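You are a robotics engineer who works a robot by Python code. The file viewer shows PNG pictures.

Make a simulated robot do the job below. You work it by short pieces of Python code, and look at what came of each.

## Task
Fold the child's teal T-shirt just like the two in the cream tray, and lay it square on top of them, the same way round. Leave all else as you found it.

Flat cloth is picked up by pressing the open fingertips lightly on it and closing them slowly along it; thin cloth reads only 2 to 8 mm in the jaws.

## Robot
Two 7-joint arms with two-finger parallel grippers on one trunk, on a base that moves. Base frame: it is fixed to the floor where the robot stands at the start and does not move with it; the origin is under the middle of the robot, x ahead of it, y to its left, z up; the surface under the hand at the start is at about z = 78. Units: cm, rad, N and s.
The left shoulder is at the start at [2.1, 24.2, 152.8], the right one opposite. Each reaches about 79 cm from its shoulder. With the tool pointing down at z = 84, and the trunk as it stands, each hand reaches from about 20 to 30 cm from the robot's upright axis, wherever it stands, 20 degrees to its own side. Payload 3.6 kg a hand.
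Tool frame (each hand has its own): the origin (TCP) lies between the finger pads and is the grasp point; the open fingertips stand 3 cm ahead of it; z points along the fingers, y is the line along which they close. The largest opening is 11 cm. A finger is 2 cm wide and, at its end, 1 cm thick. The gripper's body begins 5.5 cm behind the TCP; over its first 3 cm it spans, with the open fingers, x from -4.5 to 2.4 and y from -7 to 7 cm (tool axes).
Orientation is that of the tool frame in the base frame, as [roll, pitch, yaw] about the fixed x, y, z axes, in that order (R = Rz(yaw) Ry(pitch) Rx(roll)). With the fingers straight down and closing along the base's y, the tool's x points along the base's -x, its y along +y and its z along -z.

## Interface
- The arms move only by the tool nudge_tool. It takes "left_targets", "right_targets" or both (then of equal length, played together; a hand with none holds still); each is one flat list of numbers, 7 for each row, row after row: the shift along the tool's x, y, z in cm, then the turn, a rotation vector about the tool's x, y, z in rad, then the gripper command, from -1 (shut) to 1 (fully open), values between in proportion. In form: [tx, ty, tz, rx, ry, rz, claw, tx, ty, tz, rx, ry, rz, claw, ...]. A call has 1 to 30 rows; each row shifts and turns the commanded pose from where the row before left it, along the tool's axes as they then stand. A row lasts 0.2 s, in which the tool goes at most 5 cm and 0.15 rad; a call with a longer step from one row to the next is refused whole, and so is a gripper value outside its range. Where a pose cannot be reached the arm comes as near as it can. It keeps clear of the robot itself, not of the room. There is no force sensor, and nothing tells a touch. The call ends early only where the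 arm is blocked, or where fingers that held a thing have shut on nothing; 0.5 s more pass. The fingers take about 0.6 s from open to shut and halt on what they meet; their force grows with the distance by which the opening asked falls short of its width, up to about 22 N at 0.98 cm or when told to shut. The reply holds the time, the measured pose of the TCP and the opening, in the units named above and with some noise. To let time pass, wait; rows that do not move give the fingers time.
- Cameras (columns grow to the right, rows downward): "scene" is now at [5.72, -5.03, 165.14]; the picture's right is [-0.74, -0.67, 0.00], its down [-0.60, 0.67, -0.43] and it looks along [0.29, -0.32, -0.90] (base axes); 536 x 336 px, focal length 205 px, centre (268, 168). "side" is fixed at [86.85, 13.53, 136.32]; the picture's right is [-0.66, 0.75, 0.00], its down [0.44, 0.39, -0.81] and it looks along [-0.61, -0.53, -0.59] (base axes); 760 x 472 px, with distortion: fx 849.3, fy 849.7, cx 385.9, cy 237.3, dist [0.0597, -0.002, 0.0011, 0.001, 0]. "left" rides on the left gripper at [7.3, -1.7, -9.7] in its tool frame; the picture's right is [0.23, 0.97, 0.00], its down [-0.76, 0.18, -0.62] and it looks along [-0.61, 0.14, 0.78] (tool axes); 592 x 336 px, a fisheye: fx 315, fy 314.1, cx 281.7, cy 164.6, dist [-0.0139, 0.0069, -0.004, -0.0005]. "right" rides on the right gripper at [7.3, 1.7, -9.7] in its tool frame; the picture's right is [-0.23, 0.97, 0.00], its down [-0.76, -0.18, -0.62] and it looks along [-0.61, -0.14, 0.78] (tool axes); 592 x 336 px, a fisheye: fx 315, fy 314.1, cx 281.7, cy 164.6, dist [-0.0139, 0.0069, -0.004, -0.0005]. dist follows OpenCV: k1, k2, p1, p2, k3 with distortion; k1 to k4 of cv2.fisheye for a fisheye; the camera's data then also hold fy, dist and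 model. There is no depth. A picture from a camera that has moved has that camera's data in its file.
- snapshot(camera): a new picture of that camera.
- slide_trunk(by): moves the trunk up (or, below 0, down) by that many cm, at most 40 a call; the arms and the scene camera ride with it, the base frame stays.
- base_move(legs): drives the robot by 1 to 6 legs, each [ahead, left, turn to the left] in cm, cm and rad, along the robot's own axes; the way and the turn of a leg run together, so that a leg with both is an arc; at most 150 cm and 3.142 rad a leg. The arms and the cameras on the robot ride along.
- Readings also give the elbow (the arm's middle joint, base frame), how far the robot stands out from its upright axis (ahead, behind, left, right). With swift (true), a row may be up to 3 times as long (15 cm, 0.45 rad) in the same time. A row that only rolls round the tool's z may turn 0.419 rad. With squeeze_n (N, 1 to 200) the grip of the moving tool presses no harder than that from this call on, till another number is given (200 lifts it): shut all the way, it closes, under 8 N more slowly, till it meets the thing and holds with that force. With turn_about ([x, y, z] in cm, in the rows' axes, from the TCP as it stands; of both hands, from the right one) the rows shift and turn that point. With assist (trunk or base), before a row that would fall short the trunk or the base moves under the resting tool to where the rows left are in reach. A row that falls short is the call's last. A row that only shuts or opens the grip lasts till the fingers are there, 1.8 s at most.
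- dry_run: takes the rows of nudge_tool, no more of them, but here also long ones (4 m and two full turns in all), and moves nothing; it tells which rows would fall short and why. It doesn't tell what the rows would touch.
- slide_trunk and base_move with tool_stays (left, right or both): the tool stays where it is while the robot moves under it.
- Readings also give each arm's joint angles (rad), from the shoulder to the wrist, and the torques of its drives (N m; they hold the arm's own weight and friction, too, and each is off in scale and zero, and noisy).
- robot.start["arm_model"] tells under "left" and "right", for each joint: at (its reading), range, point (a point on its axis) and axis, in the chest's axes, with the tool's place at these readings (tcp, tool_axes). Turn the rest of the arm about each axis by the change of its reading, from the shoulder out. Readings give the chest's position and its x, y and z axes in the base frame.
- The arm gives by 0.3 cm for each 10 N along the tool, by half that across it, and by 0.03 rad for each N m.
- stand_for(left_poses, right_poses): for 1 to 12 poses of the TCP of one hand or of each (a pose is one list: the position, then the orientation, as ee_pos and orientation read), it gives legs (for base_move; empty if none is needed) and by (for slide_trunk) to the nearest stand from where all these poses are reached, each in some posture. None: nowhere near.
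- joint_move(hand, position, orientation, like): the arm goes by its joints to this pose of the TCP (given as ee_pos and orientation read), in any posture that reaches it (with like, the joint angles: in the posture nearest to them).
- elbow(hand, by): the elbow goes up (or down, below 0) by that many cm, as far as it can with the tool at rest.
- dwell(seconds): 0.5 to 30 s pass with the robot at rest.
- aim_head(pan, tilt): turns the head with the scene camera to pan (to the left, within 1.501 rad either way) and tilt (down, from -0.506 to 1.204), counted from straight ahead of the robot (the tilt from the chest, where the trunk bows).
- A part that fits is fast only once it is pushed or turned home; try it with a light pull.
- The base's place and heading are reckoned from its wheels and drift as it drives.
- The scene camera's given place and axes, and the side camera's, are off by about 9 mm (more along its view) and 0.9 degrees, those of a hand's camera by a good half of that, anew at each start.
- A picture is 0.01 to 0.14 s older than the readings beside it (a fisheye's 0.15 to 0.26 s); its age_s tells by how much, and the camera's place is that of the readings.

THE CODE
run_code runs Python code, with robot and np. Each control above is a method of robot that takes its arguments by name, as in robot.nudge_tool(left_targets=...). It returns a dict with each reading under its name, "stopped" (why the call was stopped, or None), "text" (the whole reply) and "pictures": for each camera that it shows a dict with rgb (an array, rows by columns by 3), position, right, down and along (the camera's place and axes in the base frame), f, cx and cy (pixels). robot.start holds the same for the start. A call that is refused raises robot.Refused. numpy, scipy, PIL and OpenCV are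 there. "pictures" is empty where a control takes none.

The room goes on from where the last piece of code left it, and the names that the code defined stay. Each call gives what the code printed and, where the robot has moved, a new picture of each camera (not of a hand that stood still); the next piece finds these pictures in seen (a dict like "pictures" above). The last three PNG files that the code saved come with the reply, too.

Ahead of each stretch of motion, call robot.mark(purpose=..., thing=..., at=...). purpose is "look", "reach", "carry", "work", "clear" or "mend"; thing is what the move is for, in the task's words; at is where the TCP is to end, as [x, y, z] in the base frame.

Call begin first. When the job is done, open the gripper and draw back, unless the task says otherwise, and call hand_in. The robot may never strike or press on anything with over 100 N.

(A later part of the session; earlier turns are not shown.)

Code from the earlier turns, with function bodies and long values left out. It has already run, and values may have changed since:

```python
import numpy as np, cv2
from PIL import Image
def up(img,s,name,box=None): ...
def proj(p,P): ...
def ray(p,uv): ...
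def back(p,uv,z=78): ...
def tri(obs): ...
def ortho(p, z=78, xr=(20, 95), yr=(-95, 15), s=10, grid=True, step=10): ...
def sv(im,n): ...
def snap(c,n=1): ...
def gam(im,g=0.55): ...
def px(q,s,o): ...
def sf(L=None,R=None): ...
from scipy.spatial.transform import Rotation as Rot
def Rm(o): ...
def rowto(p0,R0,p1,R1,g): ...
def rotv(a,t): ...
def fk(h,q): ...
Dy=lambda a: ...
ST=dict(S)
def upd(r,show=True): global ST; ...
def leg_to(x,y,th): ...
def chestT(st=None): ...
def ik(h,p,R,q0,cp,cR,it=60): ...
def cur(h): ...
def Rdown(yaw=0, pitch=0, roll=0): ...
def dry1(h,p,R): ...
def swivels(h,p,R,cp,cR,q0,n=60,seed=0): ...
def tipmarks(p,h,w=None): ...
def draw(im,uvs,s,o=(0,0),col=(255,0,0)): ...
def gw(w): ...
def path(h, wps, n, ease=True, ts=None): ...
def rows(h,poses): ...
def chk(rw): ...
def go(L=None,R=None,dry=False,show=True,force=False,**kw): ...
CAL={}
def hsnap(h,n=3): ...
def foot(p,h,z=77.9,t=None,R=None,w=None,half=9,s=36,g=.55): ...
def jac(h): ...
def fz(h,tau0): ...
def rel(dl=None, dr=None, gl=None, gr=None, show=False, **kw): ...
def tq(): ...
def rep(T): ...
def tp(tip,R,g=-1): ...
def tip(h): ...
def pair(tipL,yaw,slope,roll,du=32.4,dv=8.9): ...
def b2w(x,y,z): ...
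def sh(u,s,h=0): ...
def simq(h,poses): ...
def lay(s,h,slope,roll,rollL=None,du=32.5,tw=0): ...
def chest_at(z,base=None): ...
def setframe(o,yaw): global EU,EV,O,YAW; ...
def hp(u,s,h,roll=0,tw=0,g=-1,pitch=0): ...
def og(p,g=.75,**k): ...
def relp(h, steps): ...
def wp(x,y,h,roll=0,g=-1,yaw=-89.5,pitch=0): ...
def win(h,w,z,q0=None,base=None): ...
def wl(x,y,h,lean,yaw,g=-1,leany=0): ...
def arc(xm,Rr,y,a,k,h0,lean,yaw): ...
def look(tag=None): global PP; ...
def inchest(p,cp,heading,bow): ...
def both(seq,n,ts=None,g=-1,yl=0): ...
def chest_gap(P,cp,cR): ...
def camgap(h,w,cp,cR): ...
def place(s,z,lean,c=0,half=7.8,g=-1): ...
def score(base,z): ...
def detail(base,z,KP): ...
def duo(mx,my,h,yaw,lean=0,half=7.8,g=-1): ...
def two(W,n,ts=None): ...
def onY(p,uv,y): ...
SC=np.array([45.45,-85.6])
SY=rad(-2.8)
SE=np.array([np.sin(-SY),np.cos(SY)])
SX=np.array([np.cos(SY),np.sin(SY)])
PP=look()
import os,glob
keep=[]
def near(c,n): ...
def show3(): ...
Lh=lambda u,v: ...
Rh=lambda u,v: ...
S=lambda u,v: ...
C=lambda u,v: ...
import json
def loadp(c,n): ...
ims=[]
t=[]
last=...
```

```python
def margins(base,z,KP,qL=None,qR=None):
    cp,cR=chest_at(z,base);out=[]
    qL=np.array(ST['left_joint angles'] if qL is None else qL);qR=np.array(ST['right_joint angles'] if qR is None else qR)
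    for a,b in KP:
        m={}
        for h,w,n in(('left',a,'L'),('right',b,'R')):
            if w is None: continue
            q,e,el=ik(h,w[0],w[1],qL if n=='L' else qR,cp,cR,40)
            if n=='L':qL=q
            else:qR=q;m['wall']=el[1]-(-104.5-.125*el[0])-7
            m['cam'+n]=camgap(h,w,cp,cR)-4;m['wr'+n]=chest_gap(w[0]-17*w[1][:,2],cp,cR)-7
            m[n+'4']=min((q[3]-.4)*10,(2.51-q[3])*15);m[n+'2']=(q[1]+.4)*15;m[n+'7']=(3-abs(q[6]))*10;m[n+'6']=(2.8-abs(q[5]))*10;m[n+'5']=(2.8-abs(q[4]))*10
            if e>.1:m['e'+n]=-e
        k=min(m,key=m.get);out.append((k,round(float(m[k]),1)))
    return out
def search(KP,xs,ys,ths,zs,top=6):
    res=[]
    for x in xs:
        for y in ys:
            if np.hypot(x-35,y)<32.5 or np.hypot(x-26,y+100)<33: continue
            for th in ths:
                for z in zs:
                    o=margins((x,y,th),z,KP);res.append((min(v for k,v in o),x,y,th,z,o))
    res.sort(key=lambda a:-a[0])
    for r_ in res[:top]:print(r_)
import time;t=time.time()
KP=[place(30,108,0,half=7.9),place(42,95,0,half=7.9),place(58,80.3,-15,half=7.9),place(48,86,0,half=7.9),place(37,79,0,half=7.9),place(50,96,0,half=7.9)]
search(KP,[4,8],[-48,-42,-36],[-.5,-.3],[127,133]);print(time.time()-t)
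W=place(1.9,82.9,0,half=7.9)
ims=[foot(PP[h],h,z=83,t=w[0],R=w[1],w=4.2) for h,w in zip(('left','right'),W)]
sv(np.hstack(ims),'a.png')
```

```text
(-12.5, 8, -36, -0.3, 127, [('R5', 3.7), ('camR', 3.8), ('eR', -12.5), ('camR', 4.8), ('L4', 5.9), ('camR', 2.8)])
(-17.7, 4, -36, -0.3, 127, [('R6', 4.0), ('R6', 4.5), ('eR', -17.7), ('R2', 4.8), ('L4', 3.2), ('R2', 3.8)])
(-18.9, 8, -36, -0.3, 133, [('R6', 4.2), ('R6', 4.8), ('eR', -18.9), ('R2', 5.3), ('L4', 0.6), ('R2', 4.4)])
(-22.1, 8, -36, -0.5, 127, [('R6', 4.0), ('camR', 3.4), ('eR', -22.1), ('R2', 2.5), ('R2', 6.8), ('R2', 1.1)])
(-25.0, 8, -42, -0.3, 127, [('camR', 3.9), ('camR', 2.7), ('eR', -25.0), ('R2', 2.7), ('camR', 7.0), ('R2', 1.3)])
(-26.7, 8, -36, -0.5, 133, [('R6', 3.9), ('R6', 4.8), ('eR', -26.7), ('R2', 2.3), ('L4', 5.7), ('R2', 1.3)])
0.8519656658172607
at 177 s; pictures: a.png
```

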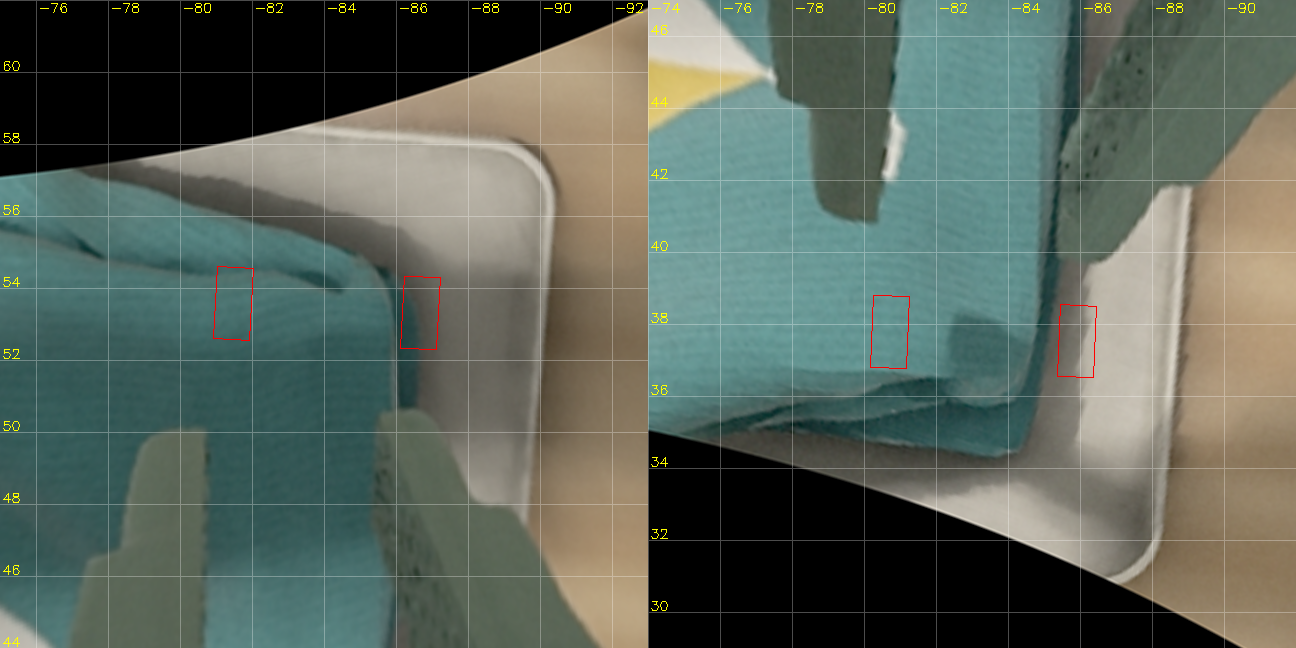

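```python
KP=[place(30,108,0,half=7.9),place(42,95,0,half=7.9),place(50,87,-5,half=7.9),place(58,80.3,-12,half=7.9),place(48,86,0,half=7.9),place(37,79,0,half=7.9),place(46,94,0,half=7.9)]
search(KP,[5,8],[-38,-34,-30,-26],[-.3,-.15,0,.1],[124,129])
print()
KP=[place(62,96,0,half=7.9),place(72,90,0,half=7.9),place(80,79.5,-10,half=7.9)]
search(KP,[0,3,6],[-20,-15,-10,-5],[-.3,-.15,0,.15],[124,129])
```

```text
(1.1, 8, -30, -0.3, 124, [('L2', 1.1), ('R6', 4.4), ('camR', 4.1), ('R2', 1.5), ('camR', 4.8), ('L4', 3.9), ('R6', 3.5)])
(-2.0, 8, -30, -0.3, 129, [('L2', 0.4), ('R6', 4.4), ('R6', 4.9), ('R2', 1.0), ('R6', 6.0), ('L4', -2.0), ('R6', 3.5)])
(-2.2, 8, -34, -0.15, 124, [('eL', -2.2), ('camR', 3.5), ('camR', 4.0), ('R2', 1.7), ('camR', 4.3), ('L2', 2.5), ('camR', 3.1)])
(-3.2, 8, -38, -0.15, 124, [('R5', 2.5), ('camR', 2.8), ('camR', 4.1), ('eR', -3.2), ('camR', 4.1), ('L2', 5.2), ('camR', 2.7)])
(-3.7, 8, -34, -0.3, 124, [('R5', 2.6), ('camR', 3.6), ('camR', 3.5), ('eR', -3.7), ('camR', 4.0), ('L4', 6.4), ('camR', 2.9)])
(-4.5, 5, -30, -0.3, 124, [('eL', -4.5), ('R6', 4.3), ('R6', 4.4), ('R2', 0.8), ('R6', 5.0), ('L4', 1.2), ('R6', 3.3)])

(2.5, 6, -15, 0, 124, [('L2', 3.4), ('R6', 4.7), ('R2', 2.5)])
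(2.3, 6, -20, 0.15, 124, [('L2', 2.3), ('R7', 4.3), ('R2', 2.4)])
(1.9, 3, -15, 0, 124, [('L2', 2.1), ('R6', 4.7), ('R2', 1.9)])
(1.9, 3, -10, -0.15, 124, [('L2', 3.4), ('R6', 4.6), ('R2', 1.9)])
(1.5, 6, -15, 0, 129, [('L2', 2.5), ('R6', 5.1), ('R2', 1.5)])
(1.2, 6, -20, 0.15, 129, [('L2', 1.3), ('R6', 5.3), ('R2', 1.2)])
at 177 s; pictures: none, as the robot has not moved
```

```python
def simpath(KP,base=None,z=None,qL=None,qR=None,n=4,pr=True):
    cp,cR=chest_at(z or ST['chest position'][2],base);q={'left':np.array(ST['left_joint angles'] if qL is None else qL),'right':np.array(ST['right_joint angles'] if qR is None else qR)}
    prev=KP[0]
    for kp in KP:
        s=''
        for h,a,b in zip(('left','right'),prev,kp):
            if b is None: continue
            if a is None:a=b
            for u in np.arange(1,n+1)/n:
                Rr=a[1]@Rot.from_rotvec(u*Rot.from_matrix(a[1].T@b[1]).as_rotvec()).as_matrix()
                q[h],e,el=ik(h,a[0]+u*(b[0]-a[0]),Rr,q[h],cp,cR)
            s+=' | %s e%.1f q%s el%s cam%.1f'%(h[0],e,q[h].round(2),el.round(0),camgap(h,b,cp,cR))
        if pr:print(np.round(kp[1][0] if kp[1] else kp[0][0],0),s)
        prev=kp
    return q
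def ride(w,b0,b1,dz=0):
    Rz=rotv([0,0,1],b1[2]-b0[2]);return (np.array([b1[0],b1[1],dz])+Rz@(w[0]-np.array([b0[0],b0[1],0])),Rz@w[1],w[2])
np.set_printoptions(linewidth=220,suppress=True)
H=7.9
KP=[place(2,82.9,0,half=H),place(4,83,0,half=H),place(7,90,0,half=H),place(10,100,0,half=H),place(12,108.5,0,half=H)]
q=simpath(KP)
B0=ST['robot x, y, heading']
for B1 in[(8,-41,-.45),(8,-38,-.5),(9,-36,-.55)]:
    W=[ride(w,B0,B1) for w in KP[-1]];print(B1,[w[0].round(1) for w in W])
    simpath([W,place(34,104,0,half=H),place(42,95,0,half=H),place(49,86,-3,half=H),place(53,82,-5,half=H)],B1,None,q['left'],q['right'])
```

```text
[ 38. -83.  86.]  | l e0.0 q[ 1.31  0.2  -1.77  1.15  1.76 -1.41 -1.05] el[ 55. -57. 116.] cam41.2 | r e0.0 q[ 0.65  0.2  -1.05  1.66  1.37 -2.2   1.2 ] el[ 10. -92. 102.] cam17.0
[ 38. -81.  86.]  | l e0.0 q[ 1.32  0.27 -1.79  1.26  1.74 -1.41 -1.01] el[ 56. -56. 116.] cam40.3 | r e0.0 q[ 0.64  0.17 -1.08  1.67  1.37 -2.23  1.25] el[ 11. -91. 101.] cam15.6
[ 38. -78.  93.]  | l e0.0 q[ 1.46  0.42 -1.79  1.55  1.84 -1.52 -0.87] el[ 59. -52. 121.] cam37.3 | r e0.0 q[ 0.78  0.14 -1.14  1.82  1.72 -2.5   1.65] el[ 14. -92. 104.] cam11.8
[ 38. -75. 103.]  | l e0.0 q[ 1.68  0.56 -1.76  1.78  2.05 -1.66 -0.76] el[ 61. -48. 127.] cam35.3 | r e0.0 q[ 1.15  0.1  -1.27  1.92  2.16 -2.54  2.02] el[ 20. -96. 113.] cam8.7
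[ 38. -73. 112.]  | l e0.0 q[ 1.88  0.62 -1.74  1.86  2.29 -1.79 -0.71] el[ 61. -46. 133.] cam33.9 | r e0.0 q[ 1.43  0.04 -1.27  1.92  2.42 -2.48  2.13] el[ 24. -96. 121.] cam6.8
(8, -41, -0.45) [array([ 54. , -47.5, 111.5]), array([ 38.6, -50.8, 111.5])]
[ 39. -51. 112.]  | l e0.0 q[ 1.88  0.62 -1.74  1.86  2.29 -1.79 -0.71] el[ 54. -19. 133.] cam33.9 | r e0.0 q[ 1.43  0.04 -1.27  1.92  2.42 -2.48  2.13] el[ 30. -77. 121.] cam6.8
[ 39. -51. 107.]  | l e0.0 q[ 1.72  0.48 -1.69  1.69  2.17 -1.77 -0.99] el[ 54. -23. 129.] cam36.9 | r e0.0 q[ 1.33  0.06 -1.32  1.9   2.24 -2.42  2.28] el[ 29. -77. 118.] cam7.5
[ 40. -43.  98.]  | l e0.0 q[ 1.53  0.72 -1.73  1.86  1.89 -1.63 -1.09] el[ 54. -16. 123.] cam36.8 | r e0.0 q[ 1.03 -0.16 -1.38  1.68  1.87 -2.41  2.19] el[ 28. -69. 110.] cam6.3
[ 40. -36.  89.]  | l e0.0 q[ 1.29  0.91 -1.73  1.86  1.6  -1.38 -1.31] el[ 51. -10. 119.] cam38.3 | r e0.6 q[ 0.81 -0.38 -1.47  1.26  1.42 -2.17  1.9 ] el[ 25. -60. 107.] cam8.3
[ 40. -32.  85.]  | l e0.0 q[ 1.18  0.99 -1.73  1.82  1.49 -1.2  -1.47] el[ 49.  -7. 118.] cam39.9 | r e11.3 q[ 0.78 -0.38 -1.57  0.98  1.3  -1.97  1.78] el[ 24. -60. 106.] cam10.6
(8, -38, -0.5) [array([ 53.6, -46.8, 111.5]), array([ 38. , -49.3, 111.5])]
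[ 38. -49. 112.]  | l e0.0 q[ 1.88  0.62 -1.74  1.86  2.29 -1.79 -0.71] el[ 55. -18. 133.] cam33.9 | r e0.0 q[ 1.43  0.04 -1.27  1.92  2.42 -2.48  2.13] el[ 29. -75. 121.] cam6.8
[ 39. -51. 107.]  | l e0.0 q[ 1.73  0.46 -1.7   1.65  2.17 -1.77 -0.97] el[ 55. -23. 129.] cam37.5 | r e0.0 q[ 1.31  0.09 -1.29  1.9   2.25 -2.45  2.21] el[ 27. -76. 117.] cam8.7
[ 40. -43.  98.]  | l e0.0 q[ 1.53  0.7  -1.74  1.83  1.9  -1.62 -1.04] el[ 55. -16. 123.] cam36.9 | r e0.0 q[ 1.01 -0.13 -1.35  1.7   1.88 -2.44  2.13] el[ 26. -68. 109.] cam6.8
[ 40. -36.  89.]  | l e0.0 q[ 1.3   0.89 -1.74  1.86  1.6  -1.37 -1.25] el[ 53.  -9. 119.] cam38.1 | r e0.0 q[ 0.77 -0.35 -1.42  1.32  1.41 -2.23  1.86] el[ 23. -59. 106.] cam7.9
[ 40. -32.  85.]  | l e0.0 q[ 1.19  0.98 -1.75  1.83  1.48 -1.2  -1.39] el[ 51.  -6. 118.] cam39.5 | r e7.9 q[ 0.79 -0.38 -1.57  1.04  1.31 -1.98  1.75] el[ 24. -58. 106.] cam9.6
(9, -36, -0.55) [array([ 54.1, -47. , 111.5]), array([ 38.4, -48.8, 111.5])]
[ 38. -49. 112.]  | l e0.0 q[ 1.88  0.62 -1.74  1.86  2.29 -1.79 -0.71] el[ 57. -18. 133.] cam33.9 | r e0.0 q[ 1.43  0.04 -1.27  1.92  2.42 -2.48  2.13] el[ 28. -74. 121.] cam6.8
[ 39. -51. 107.]  | l e0.0 q[ 1.73  0.47 -1.71  1.67  2.17 -1.76 -0.91] el[ 57. -23. 129.] cam37.0 | r e0.0 q[ 1.3   0.11 -1.28  1.92  2.27 -2.47  2.17] el[ 26. -75. 117.] cam8.7
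[ 40. -43.  98.]  | l e0.0 q[ 1.54  0.7  -1.75  1.86  1.89 -1.61 -0.98] el[ 57. -16. 124.] cam36.1 | r e0.0 q[ 1.   -0.11 -1.35  1.74  1.9  -2.47  2.11] el[ 25. -67. 109.] cam6.3
[ 40. -36.  89.]  | l e0.0 q[ 1.31  0.9  -1.77  1.9   1.58 -1.36 -1.16] el[ 55.  -9. 119.] cam37.0 | r e0.0 q[ 0.75 -0.32 -1.42  1.38  1.42 -2.28  1.85] el[ 23. -58. 105.] cam6.8
[ 40. -32.  85.]  | l e0.0 q[ 1.2   0.99 -1.78  1.88  1.44 -1.2  -1.29] el[ 53.  -6. 118.] cam38.2 | r e5.2 q[ 0.75 -0.38 -1.56  1.12  1.3  -2.03  1.74] el[ 23. -56. 105.] cam8.2
at 177 s; pictures: none, as the robot has not moved
```

```python
H=7.6
def pl2(s,z,lean=0,g=-1,c=-.15,half=None,ds=(0,0),dl=(0,0)):
    half=half or H
    return [place(s+ds[i],z,lean+dl[i],c=c,half=half,g=g)[i] for i in(0,1)]
W=[pl2(1.9,87.5,3,gw(4.2),ds=(0,.4)),pl2(1.9,84.2,0,gw(4.2),ds=(0,.4))]
L,R=two(W,5)
robot.mark(purpose='mend',thing='teal T-shirt',at=[float(x) for x in pl2(1.9,82.9,0,ds=(0,.4))[1][0]])
r=go(L,R,show=False);T0=tq()
rel([[0,0,-.8],[0,0,-.45]],[[0,0,-.8],[0,0,-.45]]);rep(T0)
look();show3()
```

```text
179.4 [('left', [52.94, -84.11, 86.15], 4.14, (3.7, array([0.8, 0.7, 4.1]))), ('right', [37.88, -82.86, 86.29], 4.18, (10.5, array([-1.6, -1.4, 12.1])))]
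at 183 s; pictures: scene, right, left, side, c.png, a.png, b.png
```

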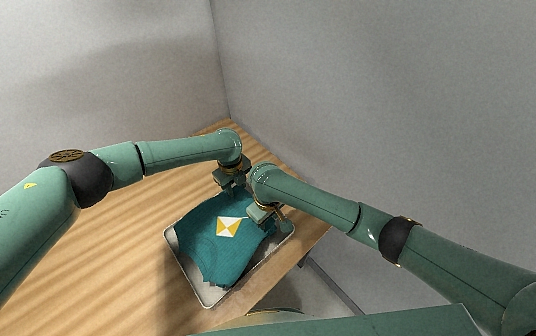

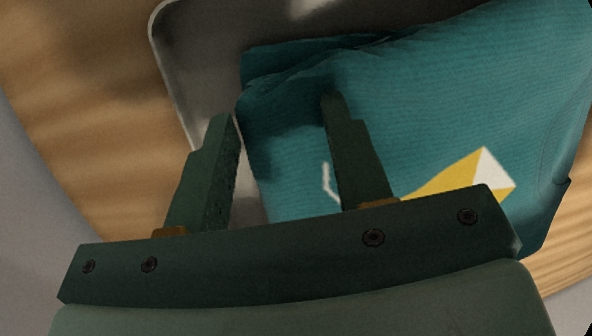

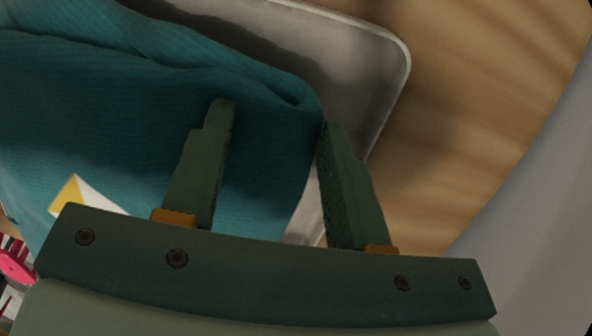

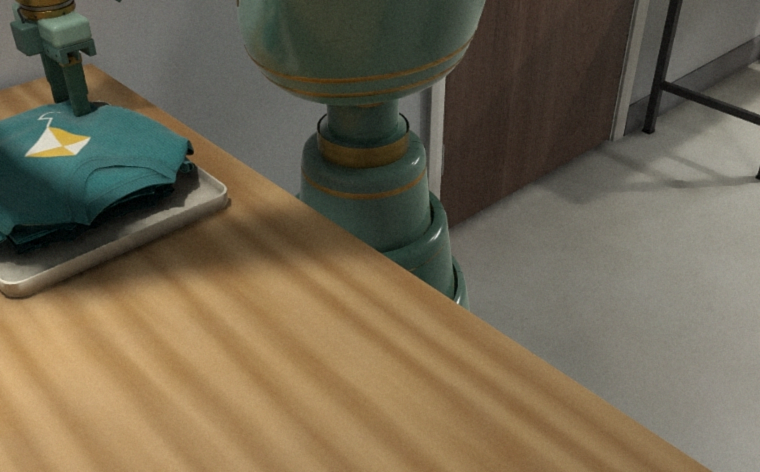

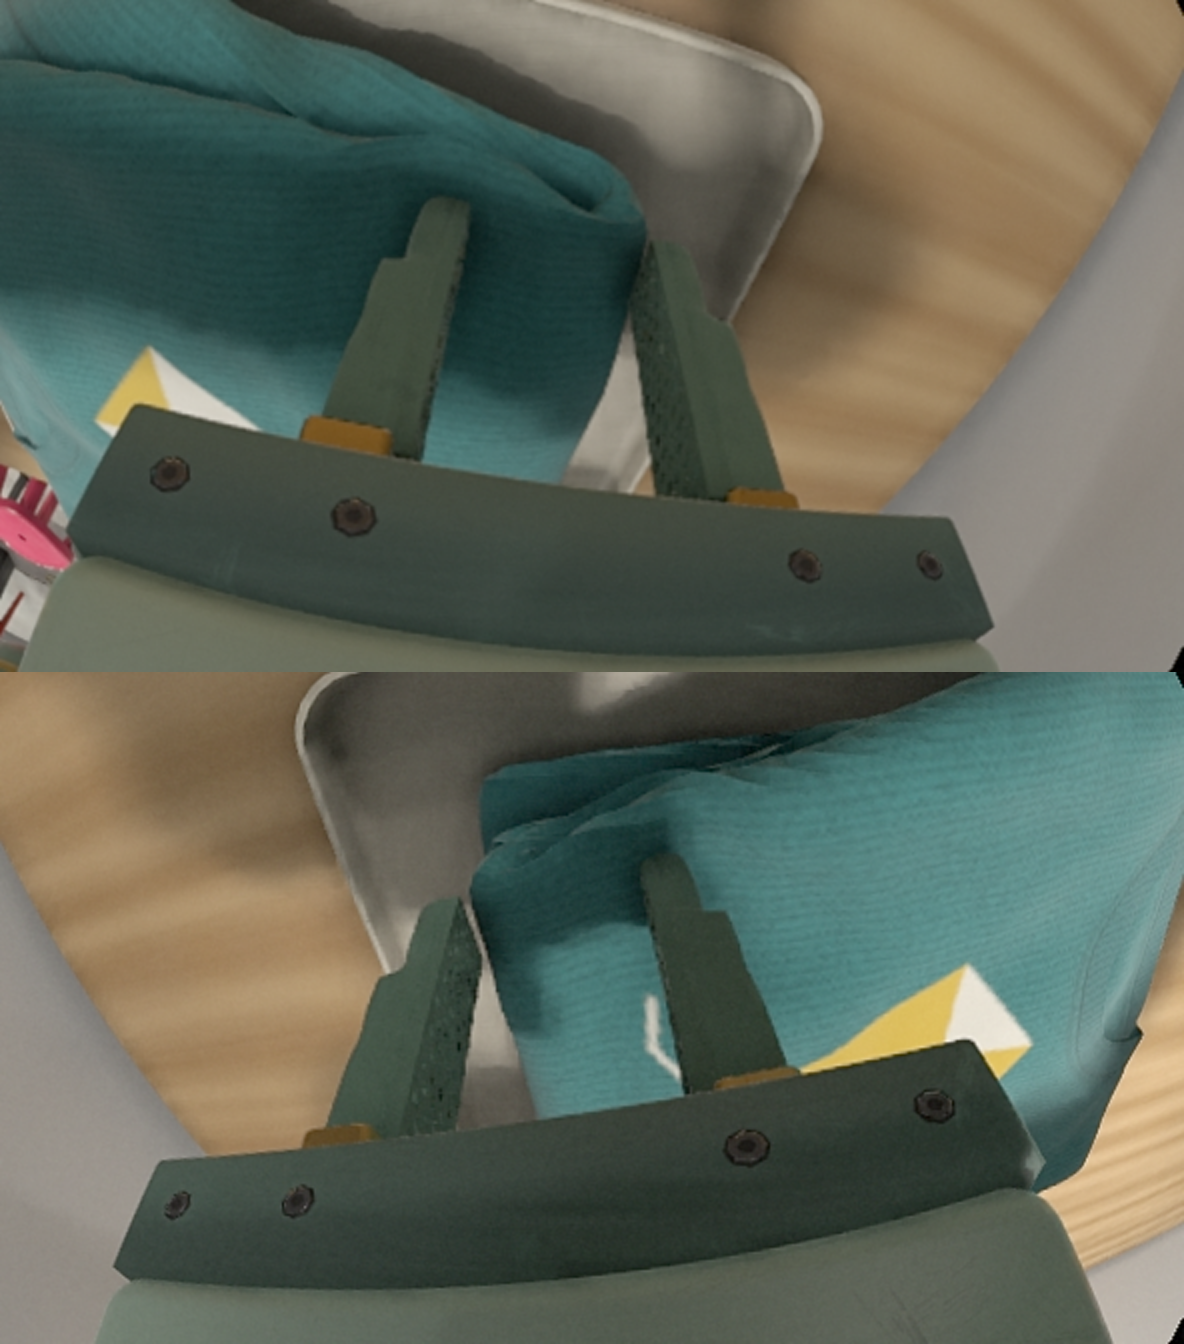

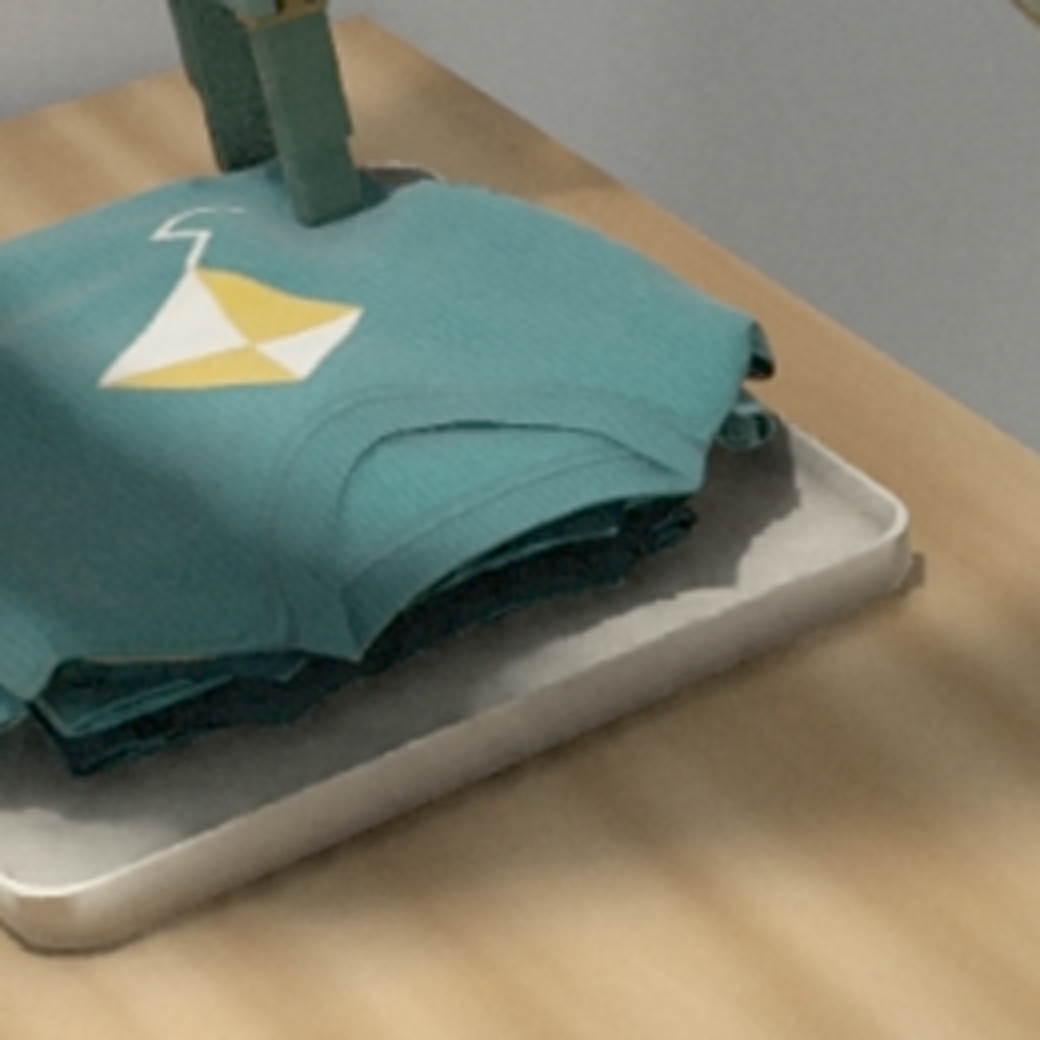

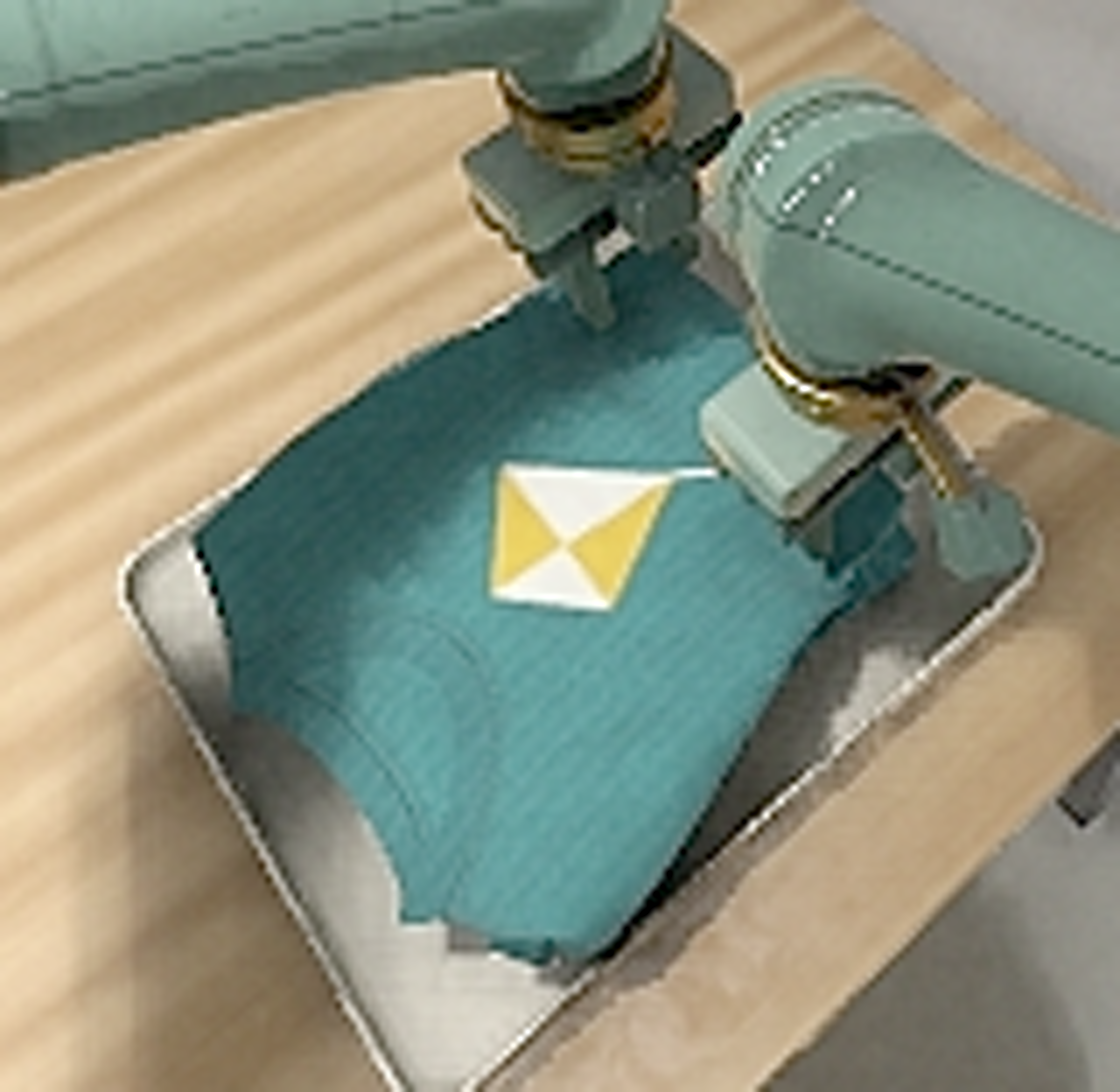

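```python
ws=[3.5,2.8,2.1,1.4,.7,0,0]
dl=[[.012,.25,0]]*5+[[0,.1,0],[0,0,0]];dr=[[.012,.25,.15]]+[[.012,.25,0]]*4+[[0,.1,0],[0,0,0]]
rel(dl,dr,[gw(w) for w in ws],[gw(w) for w in ws]);rep(T0)
if min(ST['left_grip_width'],ST['right_grip_width'])>.3:
    W=[pl2(5,87,0,ds=(0,.3)),pl2(7.5,93,0,ds=(0,.2))];L,R=two(W,6)
    robot.mark(purpose='mend',thing='teal T-shirt',at=[float(x) for x in R[-1][0]]);go(L,R)
look();show3()
```

```text
188.4 [('left', [52.88, -82.89, 86.19], 0.54, (7.2, array([-1.6, -0.7,  7.2]))), ('right', [37.95, -81.7, 86.4], 0.53, (8.3, array([-0.3, -3.4,  8.8])))]
t 190.6 stopped None
  left [53.33, -78.42, 95.77] [-3.136, -0.005, -0.047] w 0.54 q [1.517, 0.452, -1.78, 1.621, 1.888, -1.569, -0.813] elb [59.6, -51.4, 122.6]
  right [38.11, -77.42, 95.68] [3.14, -0.005, 3.094] w 0.51 q [0.935, 0.147, -1.248, 1.838, 1.84, -2.428, 1.731] elb [16.2, -94.8, 107.4]
  base [11.09, -56.0, -0.708] chest [13.31, -58.06, 127.35] [0.7572, -0.648, -0.0817] out [54.0, 31.0, 42.0, 32.0] trunk [-38.6, 37.7]
at 191 s; pictures: scene, right, left, side, c.png, a.png, b.png
```

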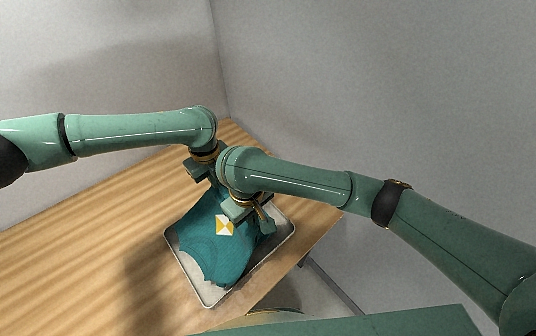

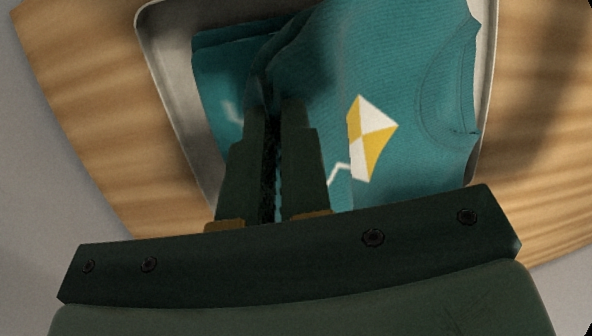

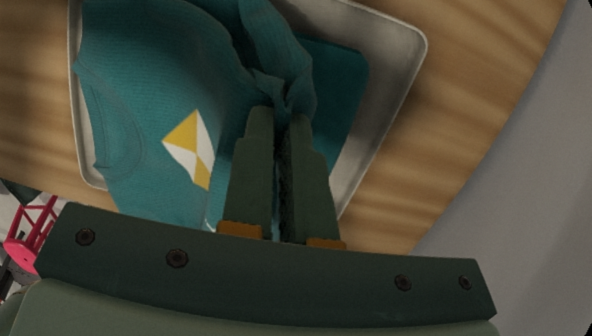

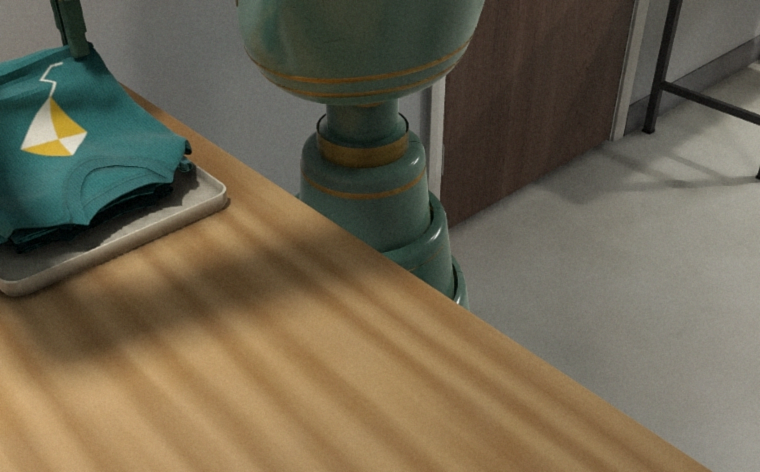

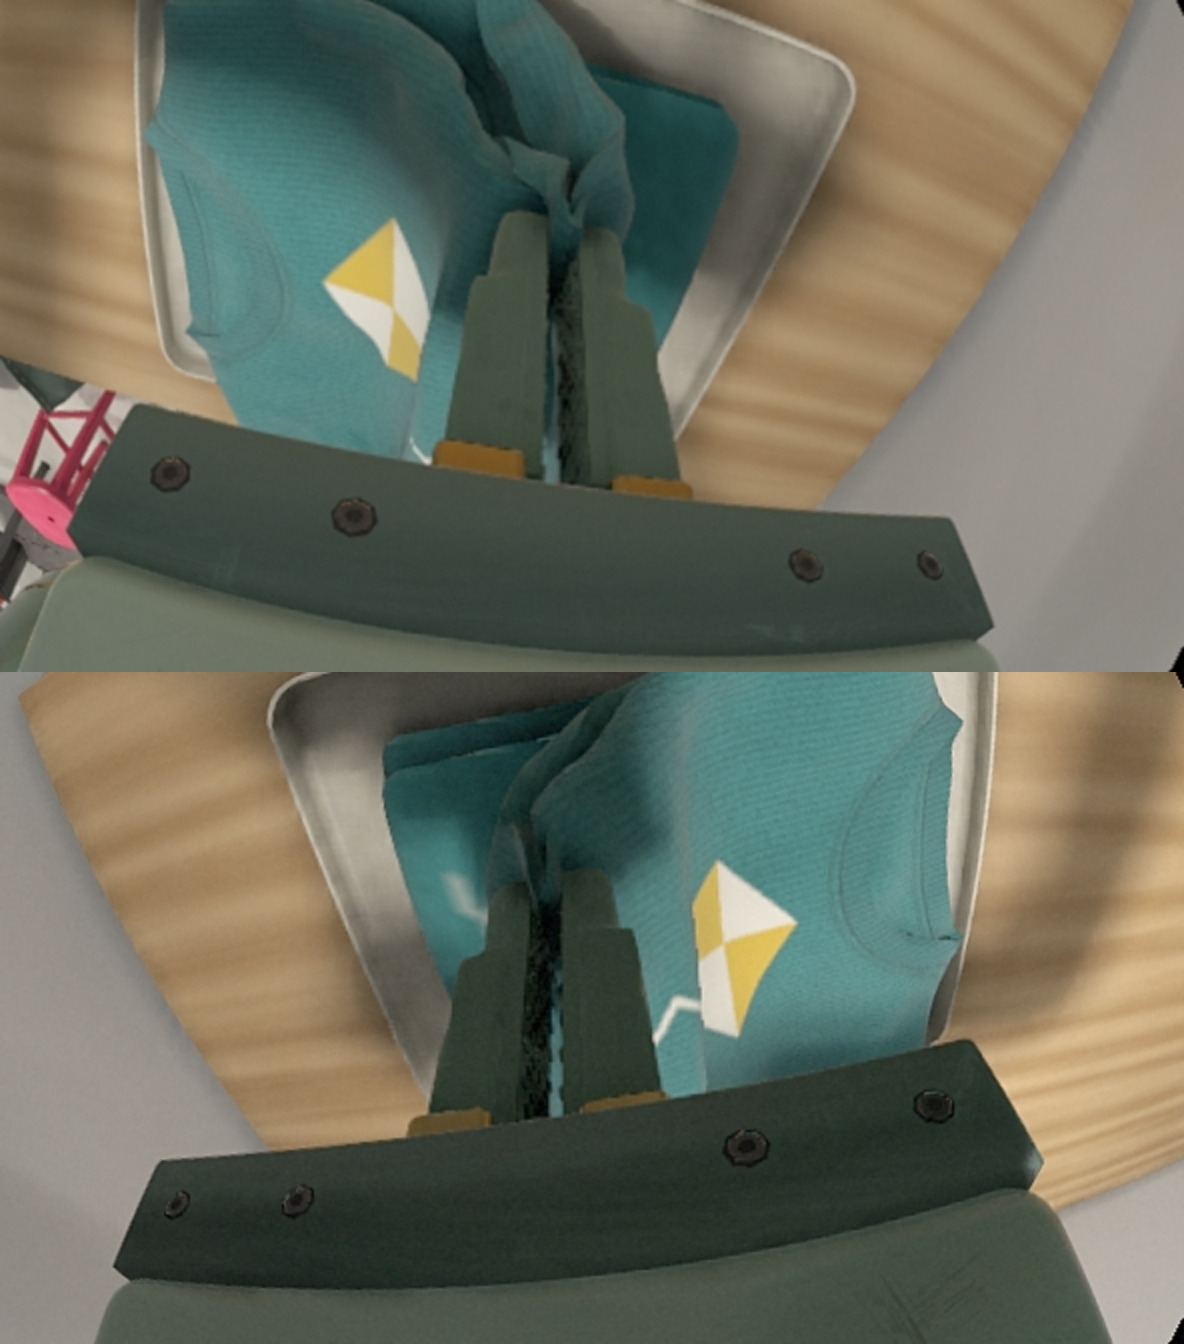

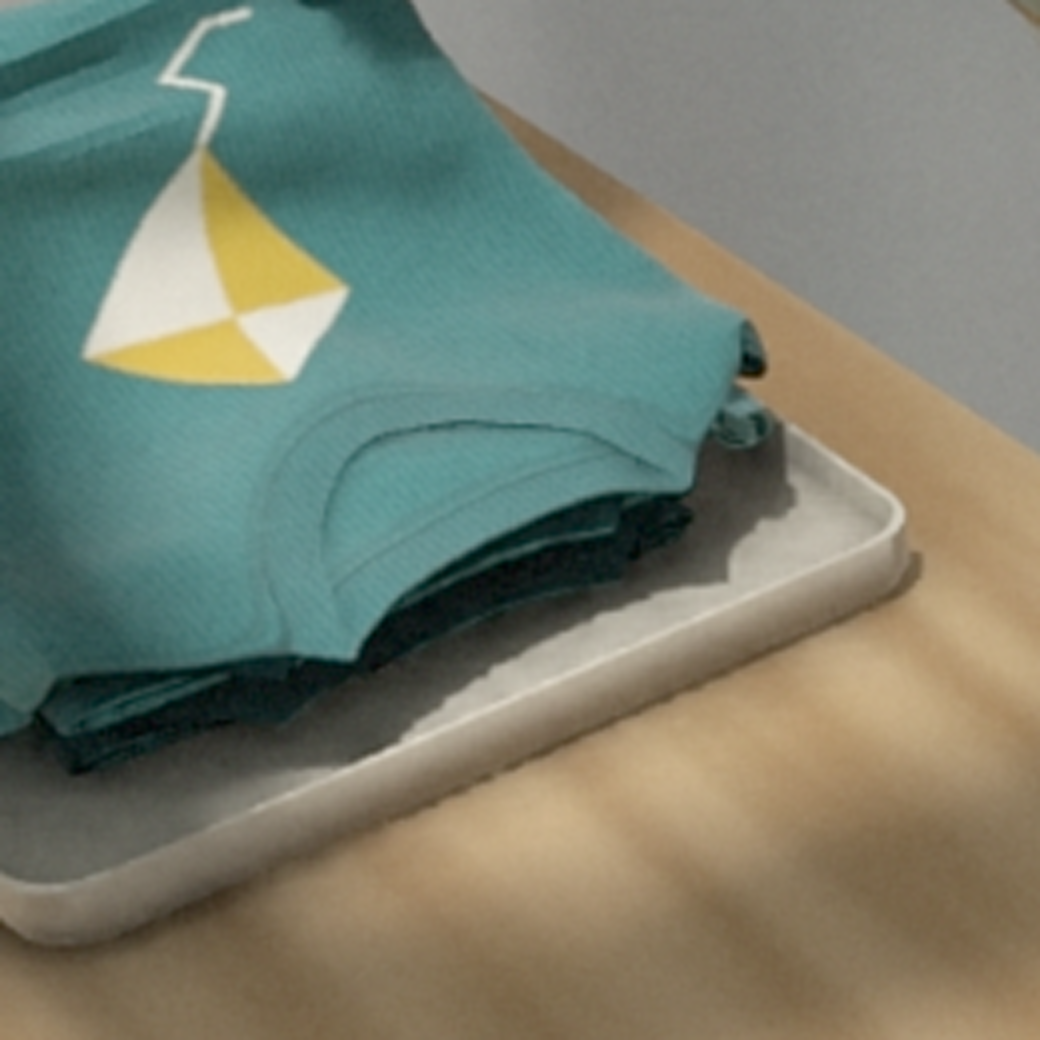

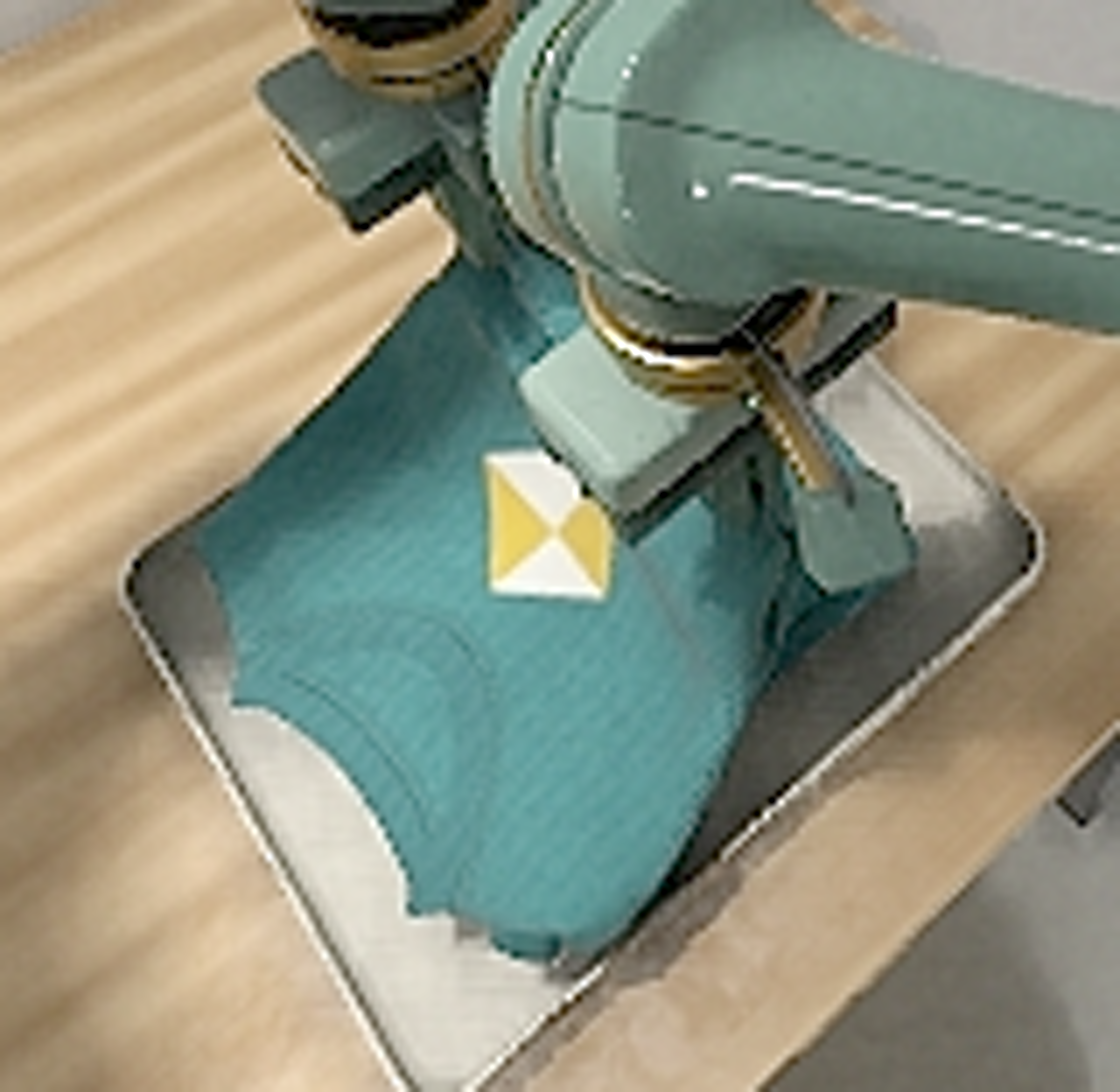

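```python
W=[pl2(10.5,101,0),pl2(12,108.5,0)];L,R=two(W,7)
robot.mark(purpose='mend',thing='teal T-shirt',at=[39.3,-55.5,111.5])
r=go(L,R)
if r and not r['stopped'] and ST['right_elbow'][1]>-101:
    r=upd(robot.base_move(legs=[leg_to(9.3,-44.0,-.5)]))
look()
def show2():
    sv(np.vstack([cv2.resize(gam(PP[h]['f32'],.7),None,fx=1.6,fy=1.6,interpolation=cv2.INTER_CUBIC) for h in('left','right')]),'c.png')
    up(gam(PP['side']['f32'],.65),1.8,'a.png')
show2()
```

```text
t 192.9 stopped None
  left [53.49, -73.99, 111.55] [-3.138, 0.003, -0.045] w 0.54 q [1.868, 0.625, -1.73, 1.868, 2.295, -1.801, -0.695] elb [60.89, -46.09, 132.4]
  right [38.25, -73.24, 111.46] [3.14, 0.0, 3.093] w 0.51 q [1.464, 0.044, -1.299, 1.906, 2.384, -2.4, 2.072] elb [23.4, -96.7, 122.0]
  base [11.09, -56.0, -0.708] chest [13.31, -58.03, 127.23] [0.7572, -0.648, -0.082] out [51.0, 31.0, 47.0, 30.0] trunk [-38.6, 37.7]
t 195.2 stopped None
  left [54.62, -53.24, 111.54] [-3.138, 0.004, 0.155] w 0.53 q [1.869, 0.625, -1.73, 1.869, 2.297, -1.801, -0.695] elb [56.29, -24.41, 132.49]
  right [39.59, -55.63, 111.43] [3.14, 0.0, -2.99] w 0.51 q [1.464, 0.044, -1.299, 1.906, 2.384, -2.4, 2.073] elb [29.72, -81.5, 122.0]
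  base [9.0, -44.08, -0.503] chest [12.08, -45.72, 127.25] [0.8716, -0.4833, -0.0824] out [51.0, 32.0, 47.0, 30.0] trunk [-38.6, 37.7]
at 197 s; pictures: scene, right, left, side, c.png, a.png
```

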